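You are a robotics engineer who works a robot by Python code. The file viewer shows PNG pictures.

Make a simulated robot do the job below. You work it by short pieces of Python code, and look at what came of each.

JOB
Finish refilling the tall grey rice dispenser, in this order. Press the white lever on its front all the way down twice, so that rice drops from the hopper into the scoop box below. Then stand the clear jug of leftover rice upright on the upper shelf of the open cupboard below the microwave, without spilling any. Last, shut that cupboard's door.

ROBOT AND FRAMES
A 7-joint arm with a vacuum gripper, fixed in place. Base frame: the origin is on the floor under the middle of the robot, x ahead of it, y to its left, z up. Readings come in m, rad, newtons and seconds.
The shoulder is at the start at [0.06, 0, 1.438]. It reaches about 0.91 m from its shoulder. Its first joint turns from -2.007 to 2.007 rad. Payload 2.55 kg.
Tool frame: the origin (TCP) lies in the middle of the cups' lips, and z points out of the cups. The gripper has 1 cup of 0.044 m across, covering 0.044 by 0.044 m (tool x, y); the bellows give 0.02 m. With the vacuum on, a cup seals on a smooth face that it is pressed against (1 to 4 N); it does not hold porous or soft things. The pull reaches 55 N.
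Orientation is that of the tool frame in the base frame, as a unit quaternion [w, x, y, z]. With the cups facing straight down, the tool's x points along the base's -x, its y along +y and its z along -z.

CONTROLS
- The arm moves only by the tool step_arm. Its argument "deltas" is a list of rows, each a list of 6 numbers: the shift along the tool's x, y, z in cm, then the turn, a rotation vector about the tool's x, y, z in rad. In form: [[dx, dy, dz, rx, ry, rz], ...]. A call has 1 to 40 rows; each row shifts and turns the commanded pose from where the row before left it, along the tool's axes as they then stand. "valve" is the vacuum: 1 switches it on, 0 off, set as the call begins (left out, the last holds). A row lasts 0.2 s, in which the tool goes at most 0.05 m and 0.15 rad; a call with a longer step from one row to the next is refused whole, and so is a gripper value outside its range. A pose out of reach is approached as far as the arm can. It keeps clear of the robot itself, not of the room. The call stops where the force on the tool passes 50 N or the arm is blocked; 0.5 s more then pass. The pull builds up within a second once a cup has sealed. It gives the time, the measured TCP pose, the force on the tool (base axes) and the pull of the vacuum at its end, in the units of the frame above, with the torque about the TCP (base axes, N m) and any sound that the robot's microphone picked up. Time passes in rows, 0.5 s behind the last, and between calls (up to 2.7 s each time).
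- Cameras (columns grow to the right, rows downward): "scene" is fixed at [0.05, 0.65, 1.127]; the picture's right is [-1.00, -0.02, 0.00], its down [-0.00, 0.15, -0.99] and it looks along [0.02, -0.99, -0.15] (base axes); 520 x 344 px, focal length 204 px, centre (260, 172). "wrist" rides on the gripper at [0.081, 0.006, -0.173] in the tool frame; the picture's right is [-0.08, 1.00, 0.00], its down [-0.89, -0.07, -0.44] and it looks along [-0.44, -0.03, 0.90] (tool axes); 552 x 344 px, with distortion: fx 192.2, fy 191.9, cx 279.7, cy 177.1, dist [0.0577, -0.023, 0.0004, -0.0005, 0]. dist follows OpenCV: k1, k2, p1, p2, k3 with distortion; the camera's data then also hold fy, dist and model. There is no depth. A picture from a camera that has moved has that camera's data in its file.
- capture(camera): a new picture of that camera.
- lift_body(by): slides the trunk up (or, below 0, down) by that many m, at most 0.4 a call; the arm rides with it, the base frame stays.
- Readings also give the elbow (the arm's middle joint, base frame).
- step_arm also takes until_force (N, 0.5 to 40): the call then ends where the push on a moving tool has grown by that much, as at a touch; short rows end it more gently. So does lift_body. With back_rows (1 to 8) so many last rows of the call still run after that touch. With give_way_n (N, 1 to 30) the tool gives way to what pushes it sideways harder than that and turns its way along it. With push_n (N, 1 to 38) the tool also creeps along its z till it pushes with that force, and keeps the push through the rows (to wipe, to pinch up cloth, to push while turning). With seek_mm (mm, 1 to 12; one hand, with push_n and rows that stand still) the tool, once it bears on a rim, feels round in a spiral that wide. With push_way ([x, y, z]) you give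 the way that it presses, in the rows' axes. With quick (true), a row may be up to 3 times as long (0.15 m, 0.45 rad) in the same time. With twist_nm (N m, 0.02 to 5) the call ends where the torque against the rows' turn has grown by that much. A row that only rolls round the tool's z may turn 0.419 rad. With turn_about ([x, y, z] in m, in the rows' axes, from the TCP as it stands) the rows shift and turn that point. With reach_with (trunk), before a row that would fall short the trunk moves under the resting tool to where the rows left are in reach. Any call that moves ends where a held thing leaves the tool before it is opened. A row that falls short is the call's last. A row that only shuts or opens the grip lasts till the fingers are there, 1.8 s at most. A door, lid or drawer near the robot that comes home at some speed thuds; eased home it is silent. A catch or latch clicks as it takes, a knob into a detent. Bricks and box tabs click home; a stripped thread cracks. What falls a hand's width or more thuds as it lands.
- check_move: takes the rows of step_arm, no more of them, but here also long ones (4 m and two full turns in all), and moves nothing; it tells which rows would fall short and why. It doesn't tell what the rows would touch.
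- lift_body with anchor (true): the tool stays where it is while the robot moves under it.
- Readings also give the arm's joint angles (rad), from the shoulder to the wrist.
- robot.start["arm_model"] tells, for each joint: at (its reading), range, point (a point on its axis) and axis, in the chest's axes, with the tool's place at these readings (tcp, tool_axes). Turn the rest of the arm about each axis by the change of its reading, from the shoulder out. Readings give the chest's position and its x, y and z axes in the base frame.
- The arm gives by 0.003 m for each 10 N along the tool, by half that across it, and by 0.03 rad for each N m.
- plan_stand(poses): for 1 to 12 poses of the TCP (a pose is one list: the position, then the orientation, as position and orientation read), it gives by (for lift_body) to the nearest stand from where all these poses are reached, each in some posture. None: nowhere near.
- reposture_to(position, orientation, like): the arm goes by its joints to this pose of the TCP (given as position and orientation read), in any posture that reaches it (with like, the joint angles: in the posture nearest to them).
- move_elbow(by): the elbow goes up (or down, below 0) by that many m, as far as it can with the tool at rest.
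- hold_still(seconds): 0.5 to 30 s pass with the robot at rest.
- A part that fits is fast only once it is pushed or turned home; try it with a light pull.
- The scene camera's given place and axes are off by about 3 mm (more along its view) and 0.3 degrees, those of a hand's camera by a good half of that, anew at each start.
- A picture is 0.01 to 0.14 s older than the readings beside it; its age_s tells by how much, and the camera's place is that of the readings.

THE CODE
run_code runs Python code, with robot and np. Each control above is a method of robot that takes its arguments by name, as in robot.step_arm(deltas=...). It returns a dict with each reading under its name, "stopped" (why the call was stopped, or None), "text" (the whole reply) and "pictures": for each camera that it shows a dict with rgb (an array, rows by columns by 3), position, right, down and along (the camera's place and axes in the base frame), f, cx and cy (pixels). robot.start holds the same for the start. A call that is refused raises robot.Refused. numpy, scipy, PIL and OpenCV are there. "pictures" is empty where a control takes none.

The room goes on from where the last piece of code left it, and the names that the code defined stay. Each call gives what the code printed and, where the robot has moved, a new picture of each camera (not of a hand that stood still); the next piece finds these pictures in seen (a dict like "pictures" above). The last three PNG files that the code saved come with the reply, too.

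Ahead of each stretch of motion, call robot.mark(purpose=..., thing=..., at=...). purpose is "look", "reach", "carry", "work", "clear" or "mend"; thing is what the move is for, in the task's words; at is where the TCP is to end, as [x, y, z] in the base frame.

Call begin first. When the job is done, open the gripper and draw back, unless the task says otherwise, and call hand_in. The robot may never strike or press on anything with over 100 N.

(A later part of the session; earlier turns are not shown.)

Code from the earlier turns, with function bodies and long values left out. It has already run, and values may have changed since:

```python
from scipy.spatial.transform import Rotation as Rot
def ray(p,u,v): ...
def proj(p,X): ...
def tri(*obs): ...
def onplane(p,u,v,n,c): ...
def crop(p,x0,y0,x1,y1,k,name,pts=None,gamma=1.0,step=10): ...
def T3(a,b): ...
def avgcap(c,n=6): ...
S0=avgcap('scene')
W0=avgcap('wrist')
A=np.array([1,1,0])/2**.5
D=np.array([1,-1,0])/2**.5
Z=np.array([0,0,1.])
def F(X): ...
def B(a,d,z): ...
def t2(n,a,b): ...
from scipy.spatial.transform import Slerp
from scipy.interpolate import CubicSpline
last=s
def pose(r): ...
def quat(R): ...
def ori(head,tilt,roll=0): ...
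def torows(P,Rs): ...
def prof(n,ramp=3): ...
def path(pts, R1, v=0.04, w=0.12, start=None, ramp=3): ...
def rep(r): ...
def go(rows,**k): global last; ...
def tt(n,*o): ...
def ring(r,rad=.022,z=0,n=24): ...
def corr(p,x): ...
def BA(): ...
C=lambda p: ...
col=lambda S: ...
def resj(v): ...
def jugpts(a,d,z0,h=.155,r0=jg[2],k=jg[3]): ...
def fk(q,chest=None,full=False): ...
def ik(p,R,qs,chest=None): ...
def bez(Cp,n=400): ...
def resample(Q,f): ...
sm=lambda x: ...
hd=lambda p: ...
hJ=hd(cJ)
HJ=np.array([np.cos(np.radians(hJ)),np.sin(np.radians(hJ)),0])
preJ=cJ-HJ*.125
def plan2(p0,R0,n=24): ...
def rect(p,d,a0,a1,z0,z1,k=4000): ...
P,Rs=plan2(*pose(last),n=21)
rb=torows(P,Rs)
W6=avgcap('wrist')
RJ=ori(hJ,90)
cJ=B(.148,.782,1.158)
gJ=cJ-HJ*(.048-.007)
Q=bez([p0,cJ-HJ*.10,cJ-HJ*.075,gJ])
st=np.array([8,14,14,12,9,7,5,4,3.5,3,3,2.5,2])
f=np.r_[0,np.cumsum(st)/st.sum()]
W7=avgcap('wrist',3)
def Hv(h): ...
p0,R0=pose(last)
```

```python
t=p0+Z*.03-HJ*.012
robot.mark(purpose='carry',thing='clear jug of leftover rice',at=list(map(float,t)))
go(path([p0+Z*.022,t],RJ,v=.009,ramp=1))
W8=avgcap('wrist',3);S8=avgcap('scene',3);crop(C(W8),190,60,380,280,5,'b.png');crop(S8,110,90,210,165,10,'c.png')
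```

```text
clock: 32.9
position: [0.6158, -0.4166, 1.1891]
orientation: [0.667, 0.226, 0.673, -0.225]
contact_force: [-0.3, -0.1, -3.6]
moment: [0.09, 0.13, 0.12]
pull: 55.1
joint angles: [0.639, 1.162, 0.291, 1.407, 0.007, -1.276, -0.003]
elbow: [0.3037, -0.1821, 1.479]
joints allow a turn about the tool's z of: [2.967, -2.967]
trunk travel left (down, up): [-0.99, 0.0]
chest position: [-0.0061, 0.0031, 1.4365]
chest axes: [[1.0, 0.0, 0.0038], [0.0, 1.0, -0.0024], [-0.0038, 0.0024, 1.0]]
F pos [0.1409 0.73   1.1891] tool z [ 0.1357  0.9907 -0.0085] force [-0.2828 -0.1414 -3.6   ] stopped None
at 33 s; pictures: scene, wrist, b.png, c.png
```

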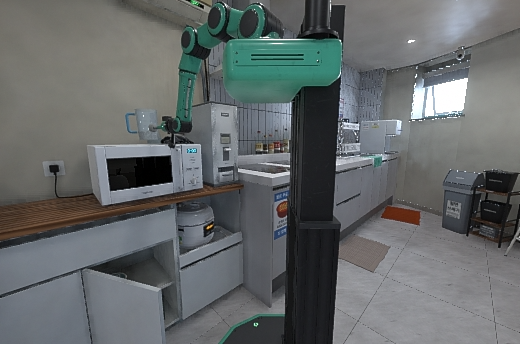

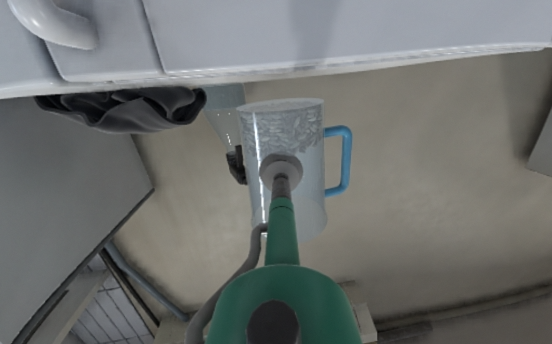

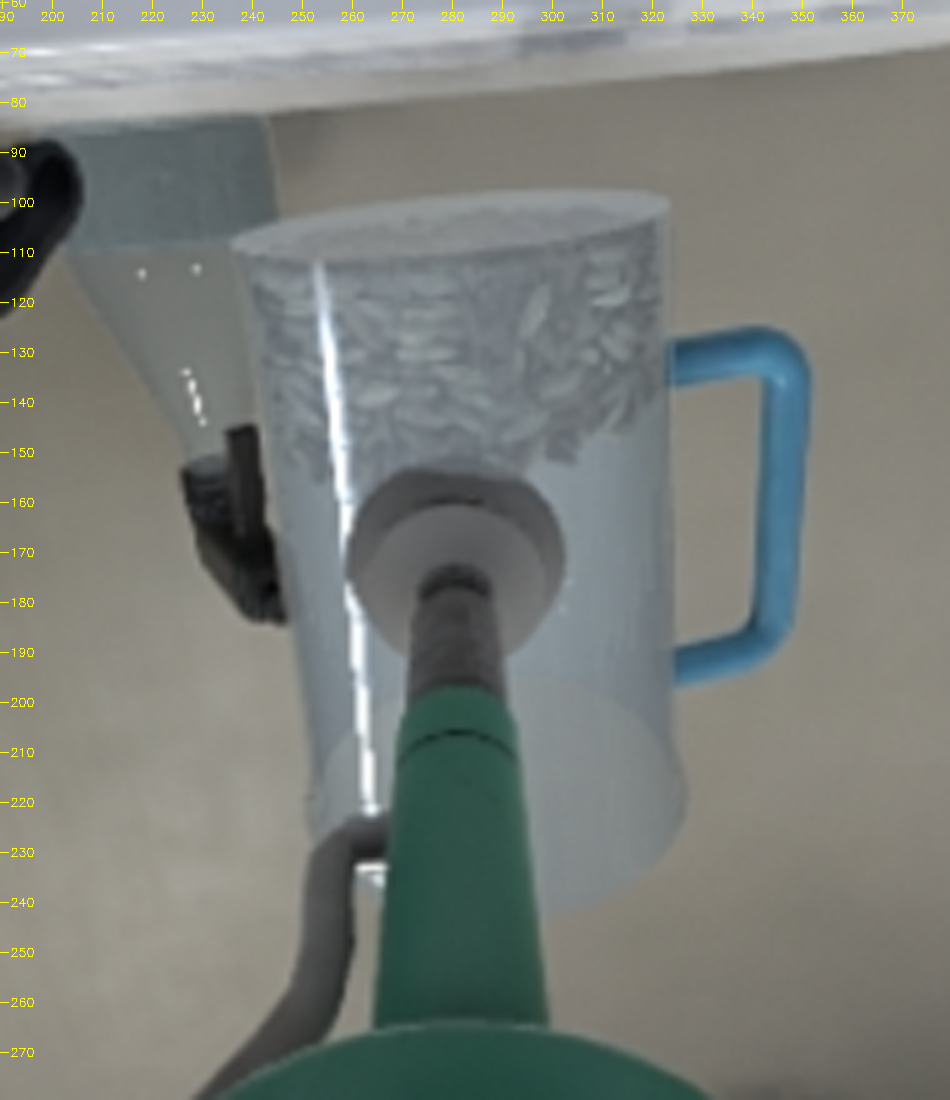

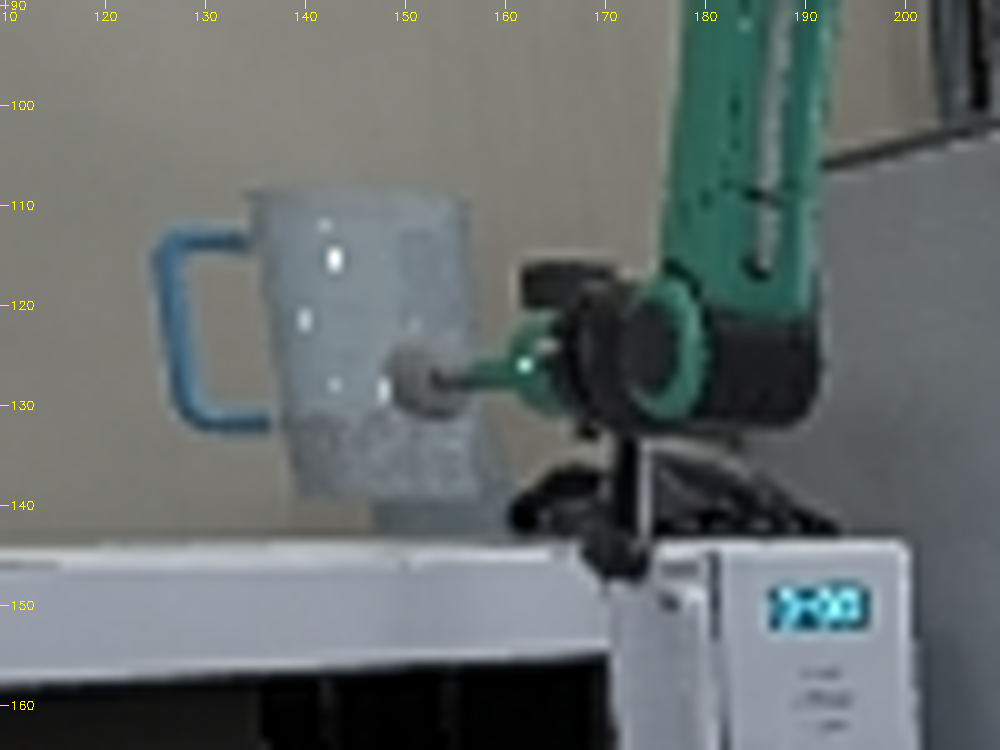

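```python
p0,R0=pose(last);c=B(.185,.55,1.20);h1=hd(c);t=c-Hv(h1)*.046
robot.mark(purpose='carry',thing='clear jug of leftover rice, to the front of the open cupboard',at=[float(t[0]),float(t[1]),.41])
go(path([p0-HJ*.09+Z*.012,t],ori(h1,92),v=.028))
assert last['pull']>45 and not last['stopped'] and F(pose(last)[0])[1]<.515
last=robot.lift_body(by=-.4);rep(last)
W9=avgcap('wrist',3);S9=avgcap('scene',3);crop(S9,60,100,340,344,4,'c.png',step=20)
```

```text
clock: 35.7
position: [0.4788, -0.235, 1.1979]
orientation: [0.696, 0.177, 0.671, -0.183]
contact_force: [0.1, 1.0, -3.3]
moment: [0.03, 0.13, 0.09]
pull: 54.7
joint angles: [0.51, 0.911, 0.644, 1.911, 0.005, -1.925, 0.003]
elbow: [0.3064, -0.139, 1.5027]
joints allow a turn about the tool's z of: [2.967, -2.967]
trunk travel left (down, up): [-0.99, 0.0]
chest position: [-0.0071, 0.0034, 1.4358]
chest axes: [[1.0, 0.0, 0.0045], [0.0, 1.0, -0.0026], [-0.0045, 0.0026, 1.0]]
F pos [0.1724 0.5047 1.1979] tool z [0.2669 0.963  0.0364] force [ 0.7778 -0.6364 -3.3   ] stopped None
clock: 45.4
position: [0.4792, -0.2368, 0.8029]
orientation: [0.696, 0.177, 0.671, -0.183]
contact_force: [-0.4, -1.0, -3.5]
moment: [0.11, 0.17, 0.1]
pull: 55.2
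joint angles: [0.515, 0.927, 0.721, 1.819, 0.0, -1.929, 0.002]
elbow: [0.3021, -0.1355, 1.1059]
out of reach, approached as far as the arm can: row 1
trunk travel left (down, up): [-0.61, 0.38]
chest position: [-0.0034, 0.0023, 1.0578]
chest axes: [[1.0, 0.0, 0.0027], [0.0, 1.0, -0.0016], [-0.0027, 0.0016, 1.0]]
F pos [0.1714 0.5063 0.8029] tool z [0.2669 0.963  0.0364] force [-0.9899  0.4243 -3.5   ] stopped None
at 45 s; pictures: scene, wrist, c.png
```

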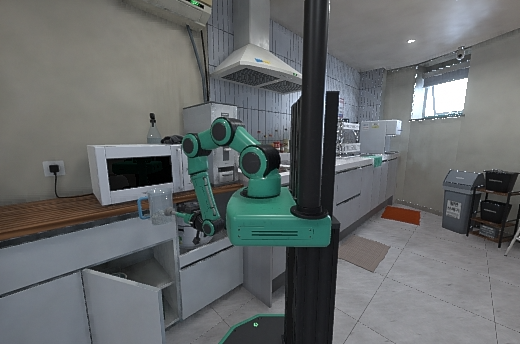

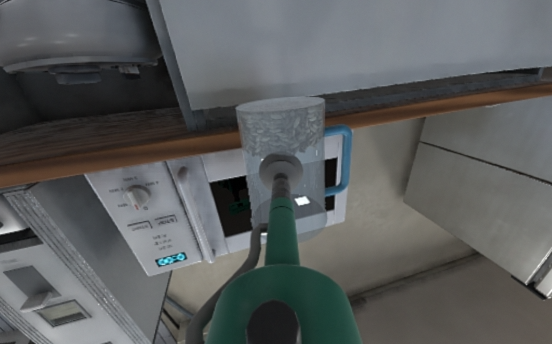

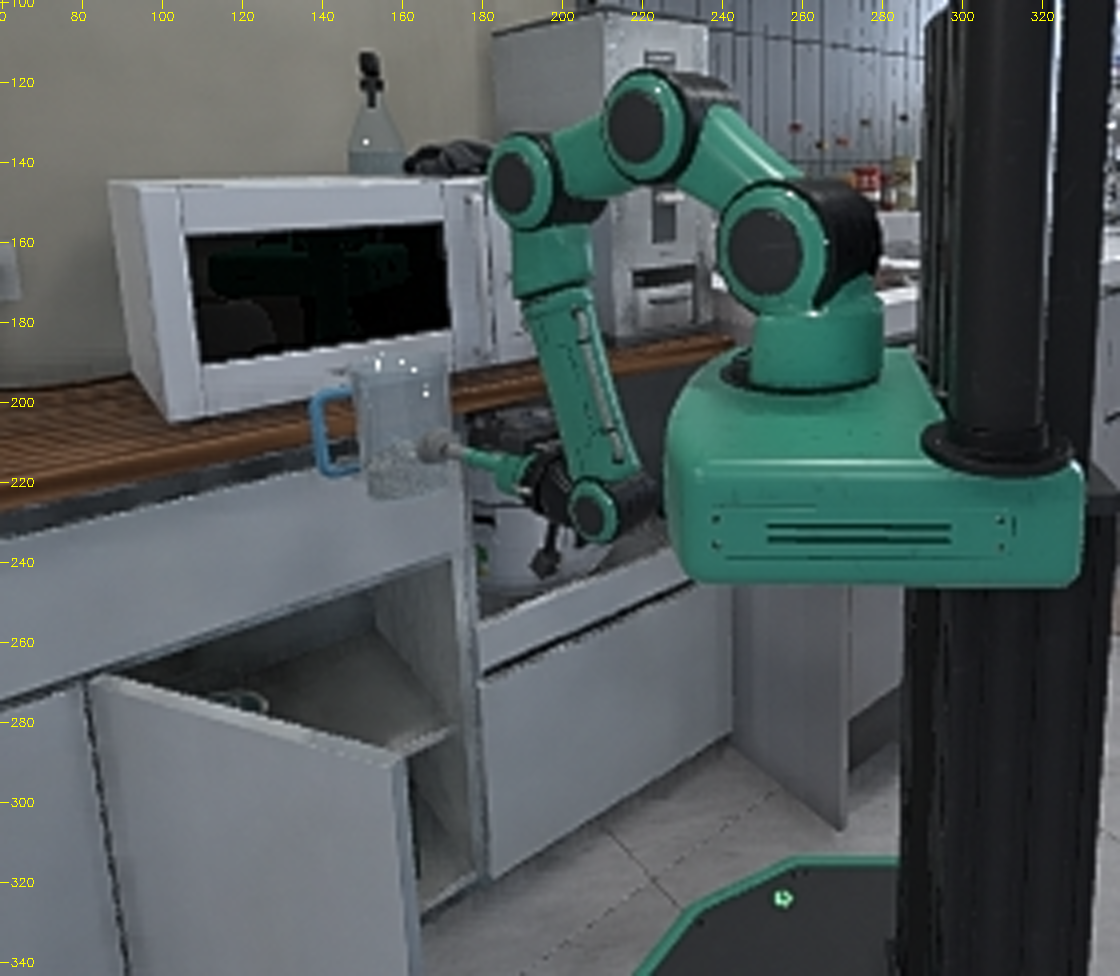

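```python
last=robot.lift_body(by=-.375);rep(last)
W10=avgcap('wrist');S10=avgcap('scene');crop(W10,0,0,552,344,3,'b.png',step=20,gamma=.7);crop(S10,70,200,260,344,6,'c.png',gamma=.7)
```

```text
clock: 53.7
position: [0.4796, -0.2364, 0.4542]
orientation: [0.696, 0.176, 0.672, -0.182]
contact_force: [0.0, -0.3, -3.5]
moment: [0.06, 0.17, 0.09]
pull: 54.6
joint angles: [0.513, 0.962, 0.756, 1.754, 0.002, -1.934, 0.002]
elbow: [0.303, -0.1349, 0.7581]
out of reach, approached as far as the arm can: row 1
trunk travel left (down, up): [-0.278, 0.712]
chest position: [-0.0006, 0.0013, 0.7245]
chest axes: [[1.0, 0.0, 0.0011], [0.0, 1.0, -0.0009], [-0.0011, 0.0009, 1.0]]
F pos [0.172  0.5063 0.4542] tool z [0.2699 0.9622 0.035 ] force [-0.2121  0.2121 -3.5   ] stopped None
at 54 s; pictures: scene, wrist, b.png, c.png
```

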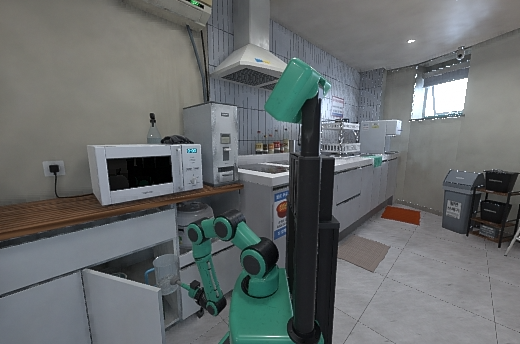

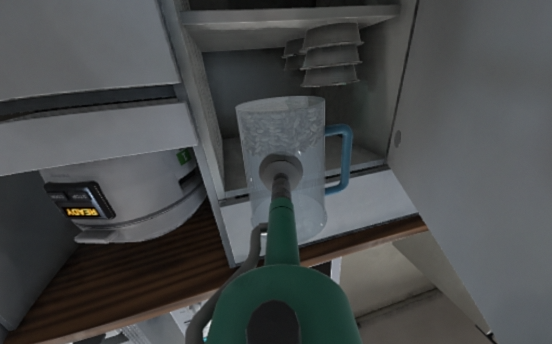

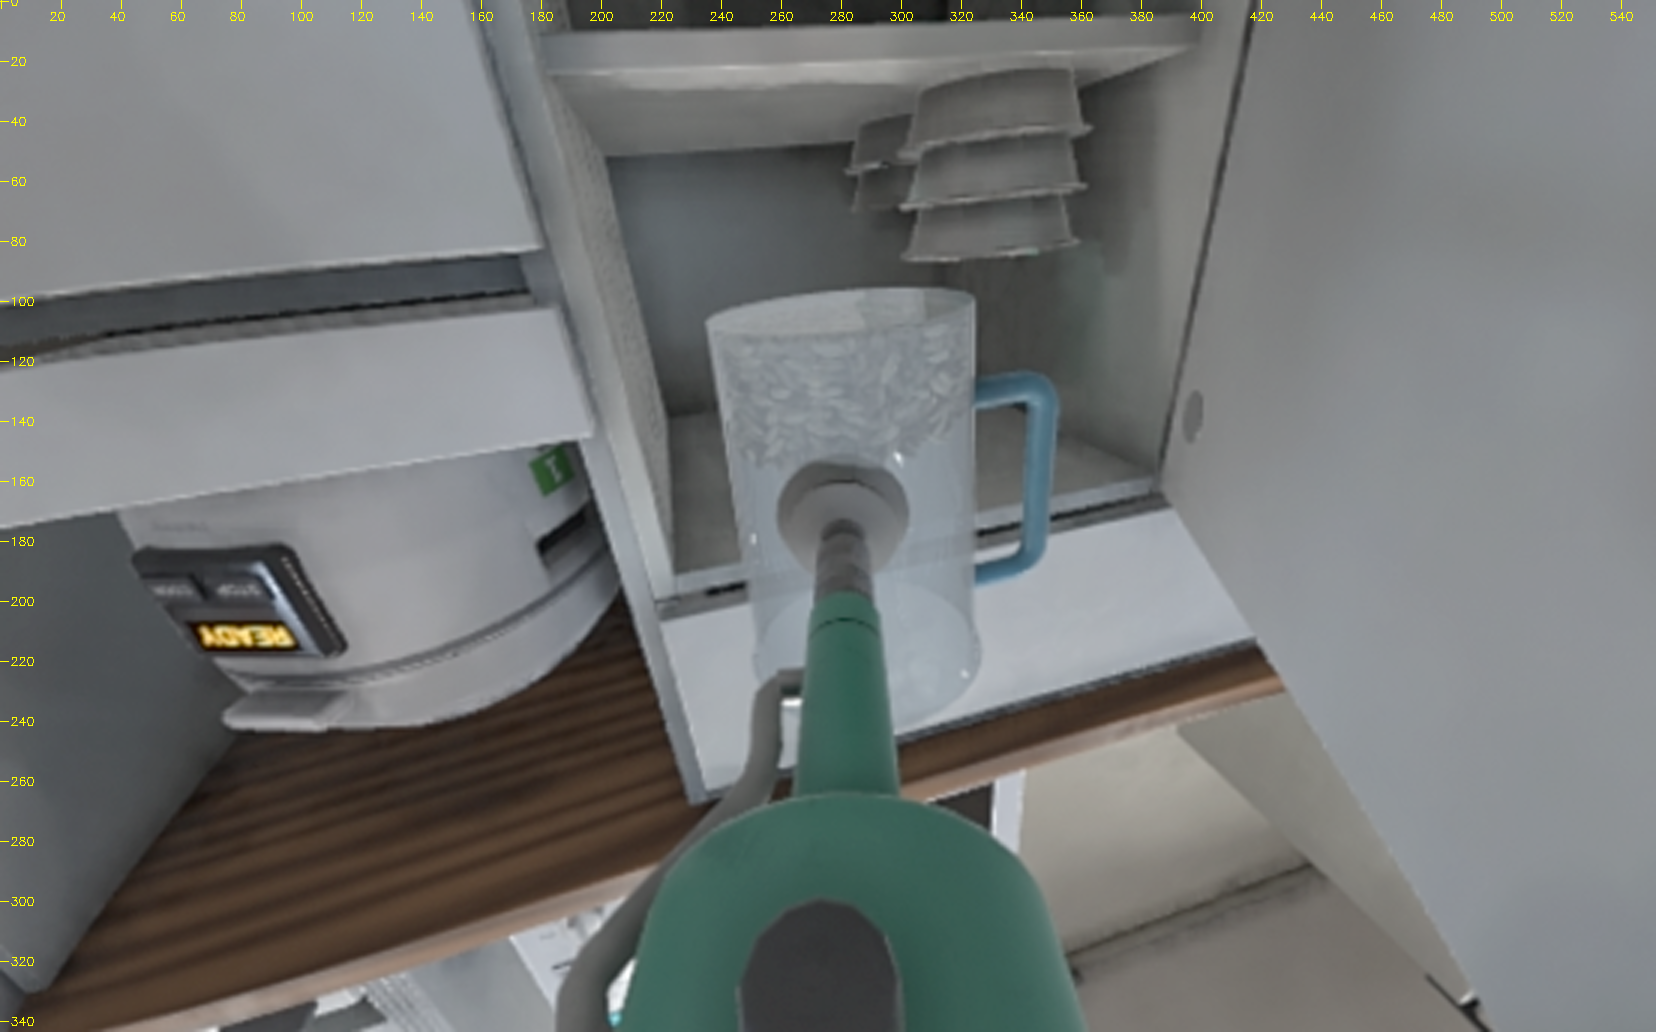

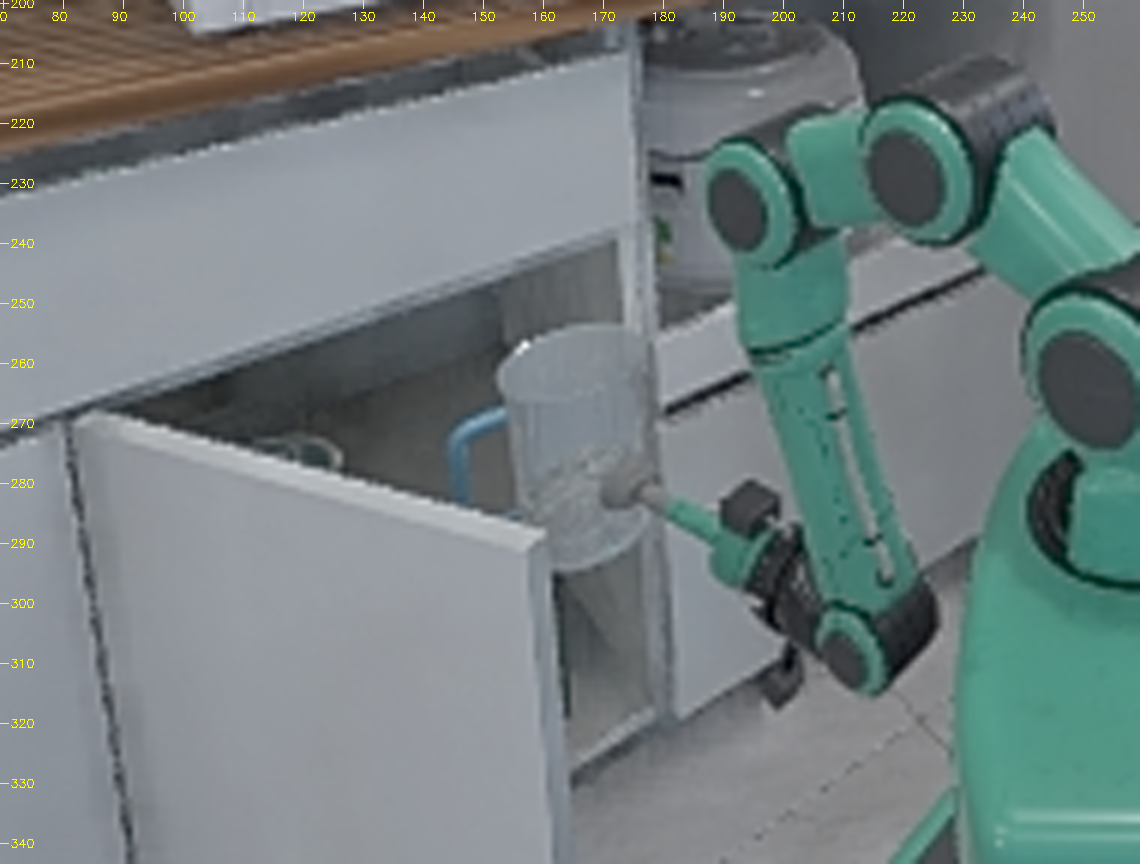

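```python
w=C(W10)
tt('shelf front right',(w,183,24),(C(S0),173.3,280.7),(C(W0),222,134.5))
tt('shelf back right',(w,201.5,51.5),(C(S0),153.7,256))
tt('opening',(w,224,198),(C(S0),172.3,239))
for z in (.295,.30,.305):
    print(z,'shelf',F(onplane(w,183,24,Z,z)),F(onplane(w,398,15.5,Z,z)),F(onplane(w,201.5,51.5,Z,z)))
for d in (.74,.76,.78,.80): print(d,'bowl rim',F(onplane(w,299.5,85.5,D,d)),F(onplane(w,359.5,80,D,d)),F(onplane(w,298.5,51,D,d)),F(onplane(w,306,30,D,d)))
for d in (.88,.92,.96): print(d,'rear bowl',F(onplane(w,281,57,D,d)),F(onplane(w,286,41,D,d)))
for d in (.67,.69): print(d,'frame',F(onplane(w,224,192,D,d)),F(onplane(w,224,198,D,d)),F(onplane(w,383.5,158,D,d)),F(onplane(w,220,207,D,d)),F(onplane(w,386,160,D,d)),F(onplane(w,416.5,0,D,d)))
def circ(a,d,z,r): return np.array([B(a+r*np.cos(x),d+r*np.sin(x),z) for x in np.linspace(0,6.28,24)])
pts=circ(.365,.775,.41,.06)
crop(C(S0),100,255,145,295,14,'a.png',pts=pts,gamma=.6);crop(C(W0),225,145,275,190,14,'b.png',pts=pts,gamma=.6);crop(w,270,10,380,100,7,'c.png',pts=pts,gamma=.6)
```

```text
shelf front right [0.1005 0.716  0.2969] [array([ 1.6, -0.1]), array([-0.7,  0.1]), array([-0.6, -0.8])]
shelf back right [0.0969 1.0721 0.2972] [array([-0.5,  0.4]), array([-0.3,  0.2])]
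opening [0.096  0.6797 0.5751] [array([ 1.3, -0.7]), array([ 0.5, -0.2])]
0.295 shelf [0.0975 0.7264 0.295 ] [0.4781 0.7307 0.295 ] [0.0982 1.0854 0.295 ]
0.3 shelf [0.0998 0.6993 0.3   ] [0.4539 0.7033 0.3   ] [0.1005 1.0332 0.3   ]
0.305 shelf [0.1022 0.6722 0.305 ] [0.4296 0.6759 0.305 ] [0.1028 0.981  0.305 ]
0.74 bowl rim [0.2824 0.74   0.3929] [0.4176 0.74   0.3963] [0.2822 0.74   0.3363] [0.2974 0.74   0.3066]
0.76 bowl rim [0.29   0.76   0.3942] [0.4319 0.76   0.3977] [0.2898 0.76   0.3348] [0.3057 0.76   0.3036]
0.78 bowl rim [0.2975 0.78   0.3955] [0.4462 0.78   0.3992] [0.2973 0.78   0.3333] [0.314  0.78   0.3006]
0.8 bowl rim [0.305  0.8    0.3968] [0.4604 0.8    0.4007] [0.3048 0.8    0.3318] [0.3222 0.8    0.2976]
0.88 rear bowl [0.2889 0.88   0.3352] [0.3039 0.88   0.3043]
0.92 rear bowl [0.3005 0.92   0.3329] [0.3167 0.92   0.2997]
0.96 rear bowl [0.3122 0.96   0.3305] [0.3294 0.96   0.2951]
0.67 frame [0.0971 0.67   0.557 ] [0.0944 0.67   0.5701] [0.4507 0.67   0.5552] [0.0828 0.67   0.5884] [0.4585 0.67   0.5617] [0.4544 0.67   0.2878]
0.69 frame [0.0951 0.69   0.5685] [0.0921 0.69   0.5824] [0.47   0.69   0.5666] [0.0799 0.69   0.6018] [0.4782 0.69   0.5735] [0.4739 0.69   0.2831]
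at 54 s; pictures: a.png, b.png, c.png
```

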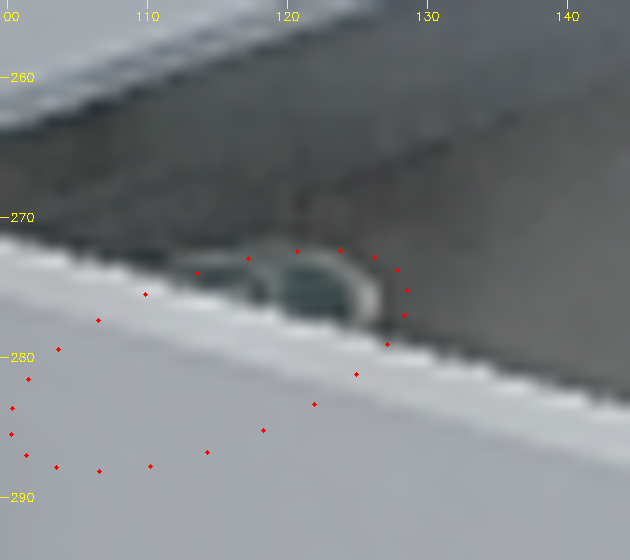

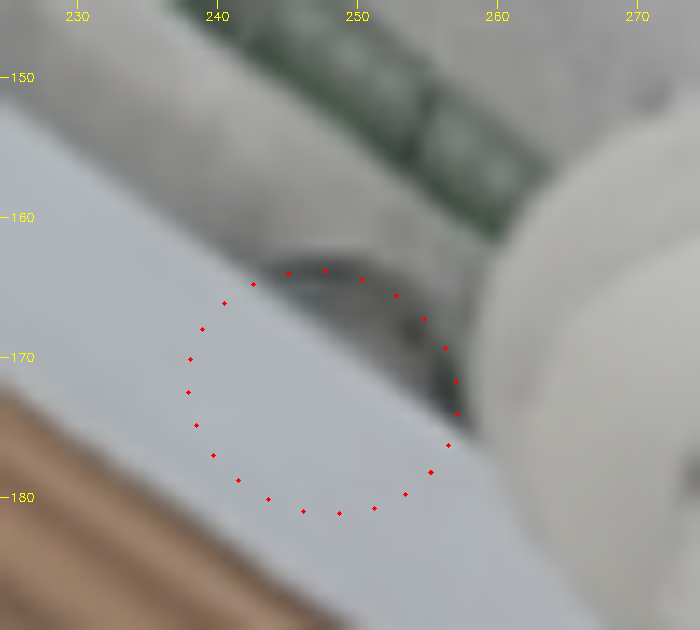

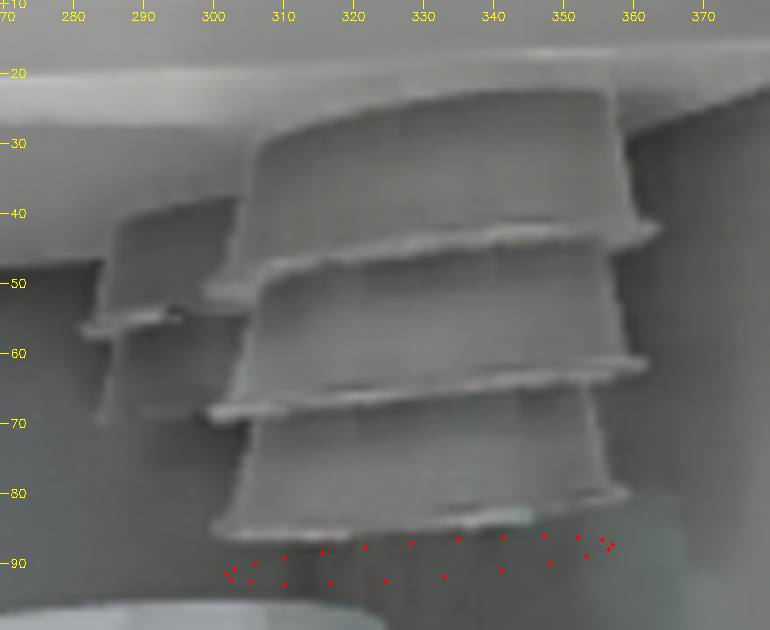

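```python
p0,R0=pose(last);cS=B(.182,.80,.376);h2=hd(cS);RS=ori(h2,92);tS=cS-Hv(h2)*.046
rows=path([B(.172,.56,.405),B(.173,.68,.385),tS],RS,v=.026)
dn=path([tS-Z*.03],RS,v=.003,start=(tS,RS),ramp=0)
ck=robot.check_move(deltas=rows+dn)['text'];print(ck)
assert 'every row' in ck
robot.mark(purpose='carry',thing='clear jug of leftover rice, onto the upper shelf',at=list(map(float,tS-Z*.02)))
go(rows)
W11=avgcap('wrist',3);S11=avgcap('scene',3);crop(W11,0,0,552,344,2,'b.png',step=20,gamma=.7);crop(S11,90,220,220,330,8,'c.png',gamma=.7)
```

```text
every row is in reach
clock: 57.7
position: [0.6554, -0.41, 0.3763]
orientation: [0.686, 0.206, 0.664, -0.215]
contact_force: [0.6, -0.3, -3.1]
moment: [0.07, 0.15, 0.07]
pull: 54.8
joint angles: [0.606, 1.566, 0.302, 0.881, -0.003, -1.213, 0.0]
elbow: [0.303, -0.1677, 0.6476]
joints allow a turn about the tool's z of: [2.967, -2.967]
trunk travel left (down, up): [-0.278, 0.712]
chest position: [0.0004, 0.0013, 0.7261]
chest axes: [[1.0, 0.0, 0.0001], [0.0, 1.0, -0.0003], [-0.0001, 0.0003, 1.0]]
F pos [0.1735 0.7534 0.3763] tool z [0.1798 0.9831 0.0335] force [ 0.2121  0.6364 -3.1   ] stopped None
at 58 s; pictures: scene, wrist, b.png, c.png
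```

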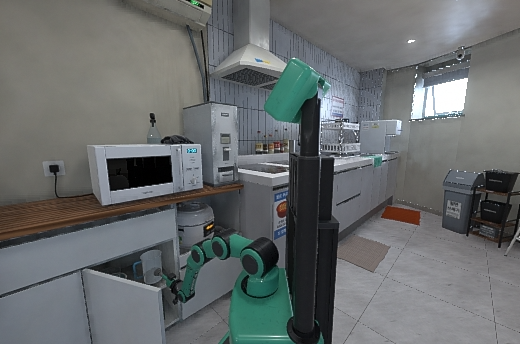

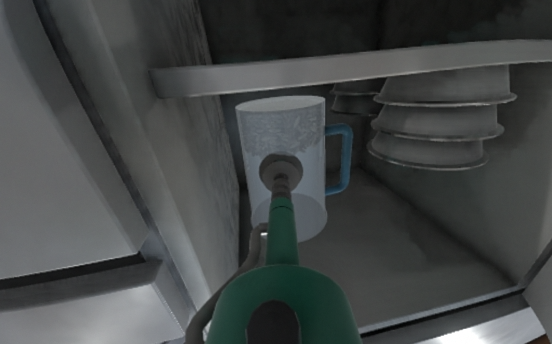

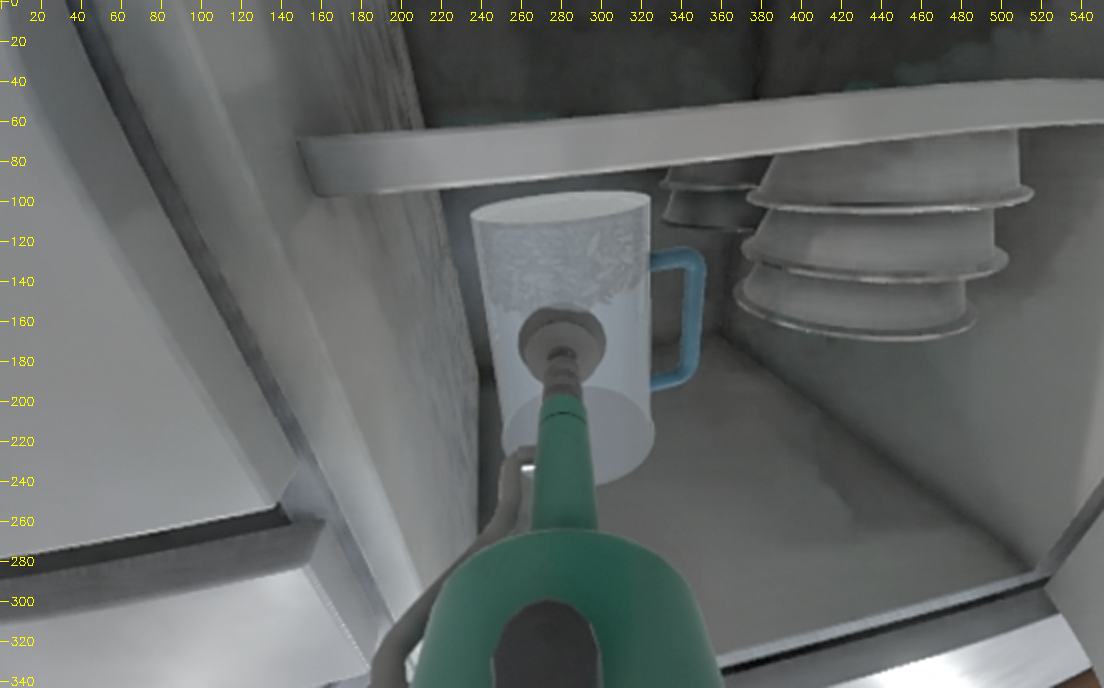

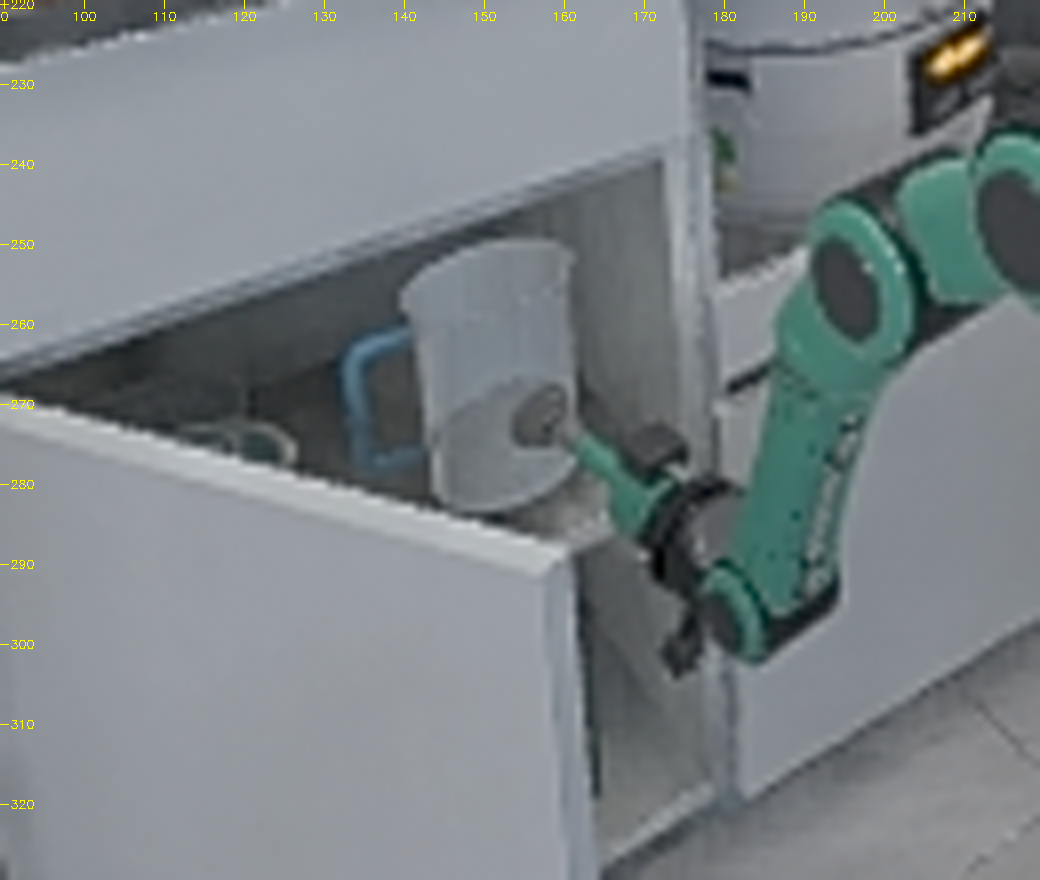

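```python
tt('shelf corner',(C(W10),183,24),(C(W11),158,98))
p0,R0=pose(last)
go(path([p0-Z*.028],None,v=.002,ramp=0),until_force=3.5)
W12=avgcap('wrist',3);crop(W12,130,40,420,280,4,'b.png',step=20,gamma=.7)
```

```text
shelf corner [0.0977 0.7208 0.2958] [array([-0.2, -0.2]), array([0.6, 0.4])]
clock: 60.9
position: [0.6551, -0.4104, 0.3579]
orientation: [0.689, 0.208, 0.66, -0.215]
contact_force: [0.7, -0.3, -1.0]
moment: [-0.02, -0.01, 0.1]
pull: 55.0
joint angles: [0.602, 1.662, 0.269, 0.796, 0.005, -1.197, 0.0]
elbow: [0.2983, -0.1632, 0.6222]
joints allow a turn about the tool's z of: [2.967, -2.967]
trunk travel left (down, up): [-0.278, 0.712]
chest position: [0.0004, 0.0014, 0.7261]
chest axes: [[1.0, 0.0, 0.0002], [0.0, 1.0, -0.0004], [-0.0002, 0.0004, 1.0]]
stopped in row 14: the force on the tool changed by as much as was asked; the commanded pose now lies on the row's line, as far along as the tool got
F pos [0.173  0.7534 0.3579] tool z [0.1765 0.9834 0.0421] force [ 0.2828  0.7071 -1.    ] stopped stopped in row 14: the force on the tool changed by as much as was asked; the commanded pose now lies on the row's line, as far along as the tool got
at 61 s; pictures: scene, wrist, b.png
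```

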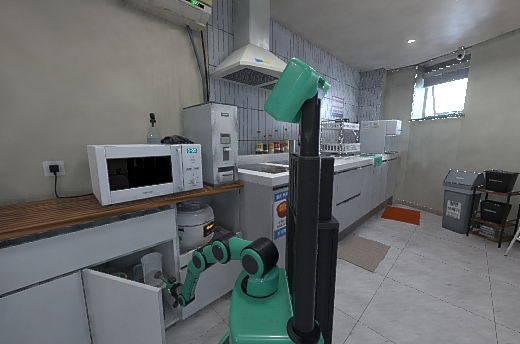

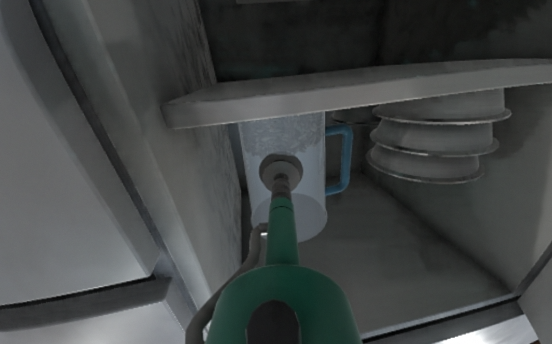

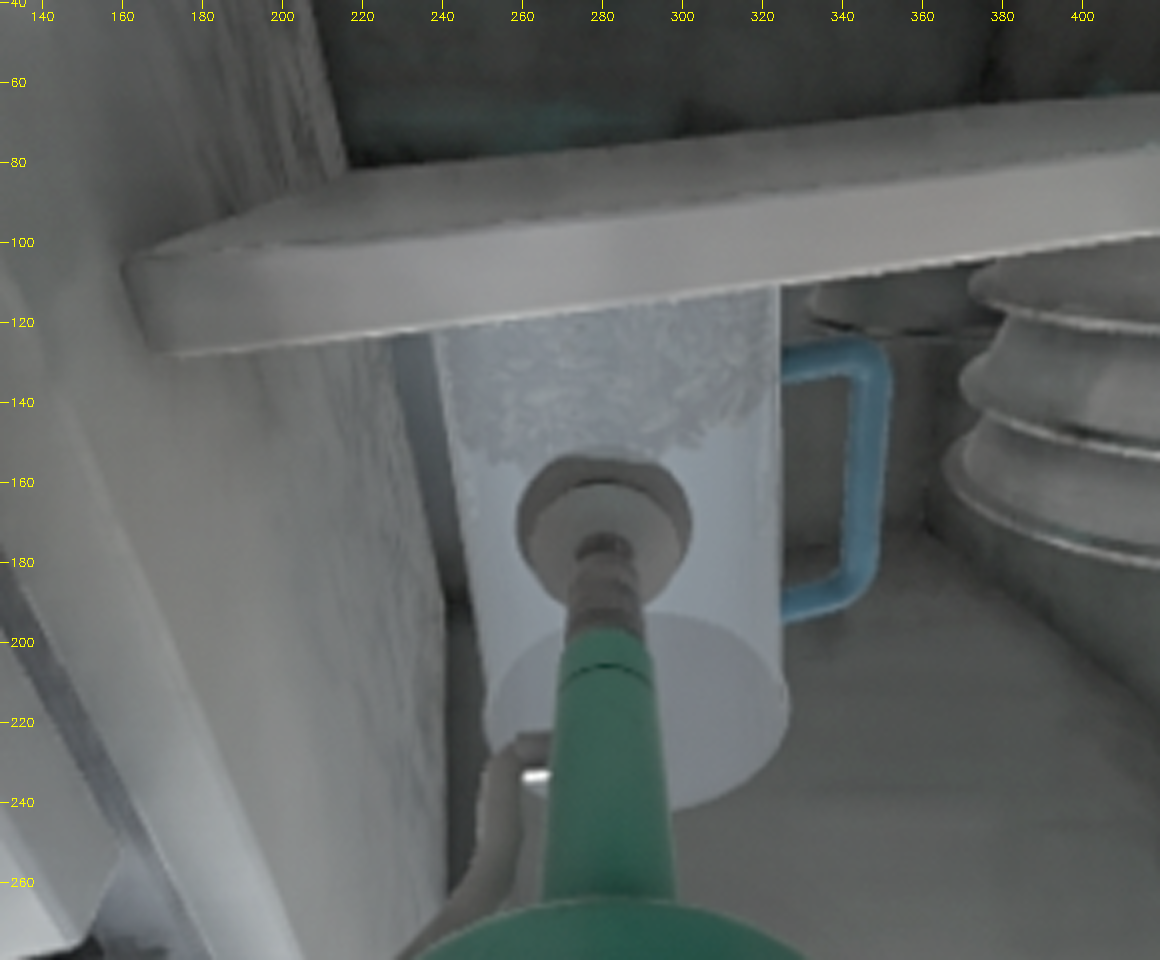

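```python
for n,p,uv in [('hinge outer',S0,(81.3,270)),('hinge inner',S0,(86.5,267.7)),('free outer',S0,(157.3,291.3)),('free inner',S0,(160.8,287.5)),('w1',W0,(278.3,150)),('w2',W0,(287.2,108.5)),('w10 a',W10,(388,165)),('w10 b',W10,(490,332))]:
    print(n,F(onplane(C(p),*uv,Z,.576)))
tt('drawer corner',(C(W10),220,207),(C(W0),208,139.5));tt('drawer top corner',(C(W10),235,263),(C(W9),191,110))
HG=B(.482,.680,0)
def door(th,r=.33,off=0,z=.50):
    t=np.radians(th);return HG+r*(-np.cos(t)*A-np.sin(t)*D)+(.009+off)*(np.sin(t)*A-np.cos(t)*D)+z*Z
def dori(th): k=np.clip(th/62,0,1);return ori(-45-43*k,86-14*k)
def ddist(X,th=61.6):
    t=np.radians(th);v=X-HG;u=v@(-np.cos(t)*A-np.sin(t)*D);n=v@(np.sin(t)*A-np.cos(t)*D)
    return np.linalg.norm([max(0,u-.412,-u),max(0,abs(n)-.01),max(0,X[2]-.578)])
def clear(q,th=61.6):
    p,R,J=fk(q,full=True)
    sp=[(p,.023),(p+R.apply([0,0,-.07]),.02),(p+R.apply([0,0,-.14]),.05),(p+R.apply([0,0,-.2]),.055),(p+R.apply([.085,0,-.18]),.03)]+[(J[5]+(J[3]-J[5])*k,.065) for k in(0,.3,.6,1)]+[(J[2],.07)]
    return min(ddist(x,th)-r for x,r in sp)
p0,R0=pose(last);preD=door(61.6,off=.03)
def transit(p0,R0,n=32):
    K=np.array([p0,p0-Hv(h2)*.06+Z*.003,B(.150,.60,.42),B(.165,.51,.58),B(.25,.43,.675),door(61.6,off=.045,z=.655),door(61.6,off=.062,z=.56),preD])
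    L=np.r_[0,np.cumsum(np.linalg.norm(np.diff(K,axis=0),axis=1))];Q=CubicSpline(L,K,bc_type='natural')(np.linspace(0,L[-1],500))
    f=prof(n,3);P=resample(Q,f)
    Rs=[ori(h2+(-88-h2)*sm((t-.35)/.6),92-20*sm((t-.12)/.45)) for t in f];Rs[0]=R0;return P,Rs
P,Rs=transit(p0,R0);q=np.array(last['joint angles'])
for p,R in zip(P,Rs):
    q,e=ik(p,R,q);print(F(p).round(3),q.round(2),round(e,4),round(clear(q),3))
for th in (61.6,50,40,30,20,10,0):
    q,e=ik(door(th),dori(th),q);print(th,F(door(th)).round(3),q.round(2),round(e,4))
rt=torows(P,Rs);print(np.linalg.norm(np.array(rt)[:,:3],axis=1).max())
ths=[61.6,50,40,30,20,10,-4];rd=torows([preD]+[door(t) for t in ths],[Rs[-1]]+[dori(t) for t in ths])
print(robot.check_move(deltas=rt+rd)['text'])
```

```text
hinge outer [0.486  0.6699 0.576 ]
hinge inner [0.4685 0.675  0.576 ]
free outer [0.2969 0.3133 0.576 ]
free inner [0.2808 0.3248 0.576 ]
w1 [0.3804 0.4936 0.576 ]
w2 [0.2847 0.3176 0.576 ]
w10 a [0.4669 0.6701 0.576 ]
w10 b [0.3099 0.3768 0.576 ]
drawer corner [0.0855 0.6692 0.5875] [array([ 1.3, -0.5]), array([-0.4, -0.4])]
drawer top corner [0.081  0.6724 0.754 ] [array([-0.2,  0.1]), array([ 0.3, -0. ])]
[0.173 0.753 0.358] [ 0.6   1.67  0.27  0.79  0.01 -1.2  -0.  ] 0.0 0.118
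[0.172 0.748 0.358] [ 0.6   1.64  0.29  0.82 -0.   -1.21 -0.  ] 0.0 0.119
[0.17  0.735 0.358] [ 0.61  1.6   0.32  0.88 -0.   -1.26 -0.  ] 0.0 0.118
[0.166 0.714 0.358] [ 0.61  1.54  0.38  0.96 -0.   -1.34 -0.  ] 0.0 0.117
[0.161 0.686 0.363] [ 0.6   1.46  0.45  1.06 -0.   -1.43 -0.  ] 0.0 0.116
[0.157 0.66  0.373] [ 0.6   1.37  0.51  1.18  0.   -1.52 -0.  ] 0.0 0.115
[0.154 0.635 0.388] [ 0.6   1.27  0.57  1.29  0.01 -1.59 -0.  ] 0.0 0.113
[0.151 0.613 0.407] [ 0.59  1.17  0.61  1.42  0.01 -1.64 -0.  ] 0.0 0.112
[0.149 0.593 0.428] [ 0.59  1.05  0.65  1.55  0.02 -1.67  0.  ] 0.0 0.112
[0.148 0.576 0.451] [ 0.58  0.93  0.67  1.69  0.03 -1.67  0.  ] 0.0 0.113
[0.148 0.562 0.476] [ 0.57  0.8   0.68  1.82  0.04 -1.65  0.01] 0.0 0.115
[0.15  0.548 0.501] [ 0.55  0.67  0.66  1.96  0.05 -1.6   0.01] 0.0 0.112
[0.152 0.536 0.527] [ 0.52  0.54  0.64  2.09  0.08 -1.53  0.01] 0.0 0.107
[0.157 0.524 0.553] [ 0.47  0.41  0.59  2.21  0.14 -1.44  0.01] 0.0 0.098
[0.164 0.511 0.578] [ 0.39  0.29  0.53  2.31  0.26 -1.33 -0.  ] 0.0001 0.092
[0.174 0.497 0.602] [ 0.28  0.18  0.46  2.39  0.43 -1.21 -0.05] 0.0001 0.087
[0.186 0.483 0.623] [ 0.14  0.11  0.39  2.44  0.66 -1.11 -0.13] 0.0001 0.076
[0.201 0.467 0.642] [-0.    0.07  0.32  2.44  0.92 -1.06 -0.26] 0.0001 0.065
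[0.22  0.452 0.658] [-0.15  0.07  0.26  2.41  1.19 -1.08 -0.39] 0.0001 0.065
[0.241 0.436 0.671] [-0.27  0.12  0.21  2.33  1.42 -1.14 -0.5 ] 0.0001 0.07
[0.264 0.421 0.679] [-0.37  0.19  0.18  2.22  1.61 -1.22 -0.58] 0.0001 0.084
[0.288 0.407 0.684] [-0.44  0.28  0.15  2.1   1.75 -1.31 -0.64] 0.0001 0.087
[0.314 0.393 0.684] [-0.49  0.39  0.12  1.95  1.87 -1.41 -0.69] 0.0001 0.083
[0.339 0.381 0.679] [-0.53  0.51  0.09  1.8   1.96 -1.49 -0.72] 0.0001 0.078
[0.362 0.369 0.666] [-0.56  0.64  0.06  1.65  2.03 -1.57 -0.73] 0.0 0.071
[0.379 0.361 0.644] [-0.57  0.77  0.05  1.52  2.08 -1.63 -0.73] 0.0 0.061
[0.388 0.356 0.618] [-0.57  0.88  0.04  1.41  2.12 -1.67 -0.71] 0.0 0.05
[0.391 0.354 0.589] [-0.57  0.97  0.04  1.34  2.14 -1.68 -0.68] 0.0 0.043
[0.388 0.356 0.56 ] [-0.55  1.04  0.04  1.3   2.16 -1.67 -0.65] 0.0 0.038
[0.378 0.361 0.534] [-0.54  1.07  0.06  1.29  2.15 -1.64 -0.61] 0.0 0.027
[0.369 0.366 0.516] [-0.53  1.09  0.08  1.3   2.15 -1.6  -0.58] 0.0 0.017
[0.362 0.37  0.504] [-0.52  1.1   0.09  1.31  2.14 -1.58 -0.55] 0.0 0.009
[0.359 0.371 0.5  ] [-0.51  1.1   0.1   1.31  2.13 -1.58 -0.55] 0.0 0.006
61.6 [0.333 0.385 0.5  ] [-0.47  1.04  0.13  1.41  2.09 -1.52 -0.5 ] 0.0
50 [0.277 0.421 0.5  ] [-0.39  0.89  0.25  1.67  1.85 -1.39 -0.33] 0.0001
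40 [0.235 0.461 0.5  ] [-0.26  0.82  0.32  1.81  1.57 -1.34 -0.19] 0.0001
30 [0.201 0.507 0.5  ] [-0.08  0.8   0.38  1.88  1.25 -1.36 -0.08] 0.0001
20 [0.175 0.559 0.5  ] [ 0.13  0.81  0.41  1.88  0.91 -1.4  -0.03] 0.0001
10 [0.159 0.614 0.5  ] [ 0.33  0.86  0.4   1.81  0.58 -1.4  -0.04] 0.0001
0 [0.152 0.671 0.5  ] [ 0.49  0.95  0.35  1.69  0.3  -1.35 -0.05] 0.0001
2.8887410914278466
every row is in reach
at 61 s; pictures: scene, wrist
```

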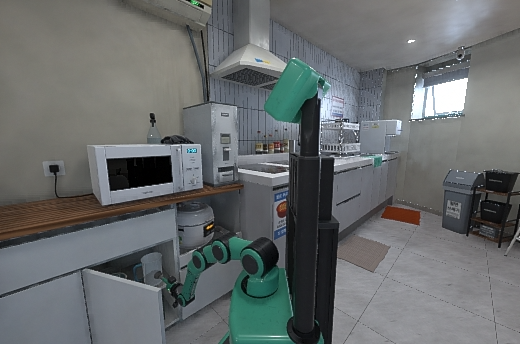

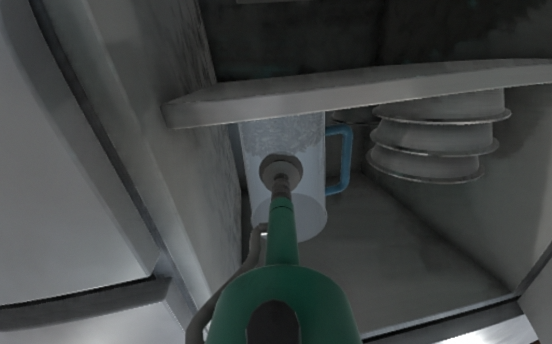

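```python
out=B(.150,.60,.42)
robot.mark(purpose='clear',thing='clear jug of leftover rice',at=list(map(float,out)))
go([[0]*6],valve=0)
assert last['pull']<3
p0,R0=pose(last)
go(path([p0-Hv(h2)*.09,out],ori(h2,90),v=.03,ramp=2))
W13=avgcap('wrist',3);S13=avgcap('scene',3);J=jugpts(.182,.80,.297,.15,.046,.05)
crop(C(W13),120,0,440,280,4,'b.png',step=20,gamma=.7,pts=J);crop(C(S13),90,220,220,330,8,'c.png',gamma=.7)
```

```text
clock: 61.6
position: [0.6553, -0.4104, 0.3563]
orientation: [0.686, 0.205, 0.664, -0.215]
contact_force: [0.2, 0.5, -0.6]
mean force: [0.13, 0.3, -0.31]
moment: [-0.03, -0.04, -0.01]
pull: 0.0
joint angles: [0.604, 1.653, 0.274, 0.805, 0.003, -1.196, -0.003]
elbow: [0.2991, -0.1667, 0.6248]
joints allow a turn about the tool's z of: [2.967, -2.967]
trunk travel left (down, up): [-0.278, 0.712]
chest position: [0.0022, -0.0003, 0.7257]
chest axes: [[1.0, 0.0, -0.0011], [0.0, 1.0, 0.0002], [0.0011, -0.0002, 1.0]]
F pos [0.1732 0.7536 0.3563] tool z [0.1811 0.9829 0.0339] force [ 0.495  -0.2121 -0.6   ] stopped None
clock: 63.7
position: [0.531, -0.3177, 0.4191]
orientation: [0.674, 0.213, 0.675, -0.211]
contact_force: [-1.1, 0.6, 0.3]
moment: [0.02, 0.01, 0.01]
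pull: 0.0
joint angles: [0.583, 1.075, 0.665, 1.489, 0.024, -1.658, 0.005]
elbow: [0.2973, -0.1605, 0.7414]
joints allow a turn about the tool's z of: [2.967, -2.967]
trunk travel left (down, up): [-0.278, 0.712]
chest position: [0.0019, -0.0001, 0.7257]
chest axes: [[1.0, 0.0, -0.0007], [0.0, 1.0, -0.0001], [0.0007, 0.0001, 1.0]]
F pos [0.1508 0.6001 0.4191] tool z [ 0.1754  0.9845 -0.0022] force [-0.3536 -1.2021  0.3   ] stopped None
at 64 s; pictures: scene, wrist, b.png, c.png
```

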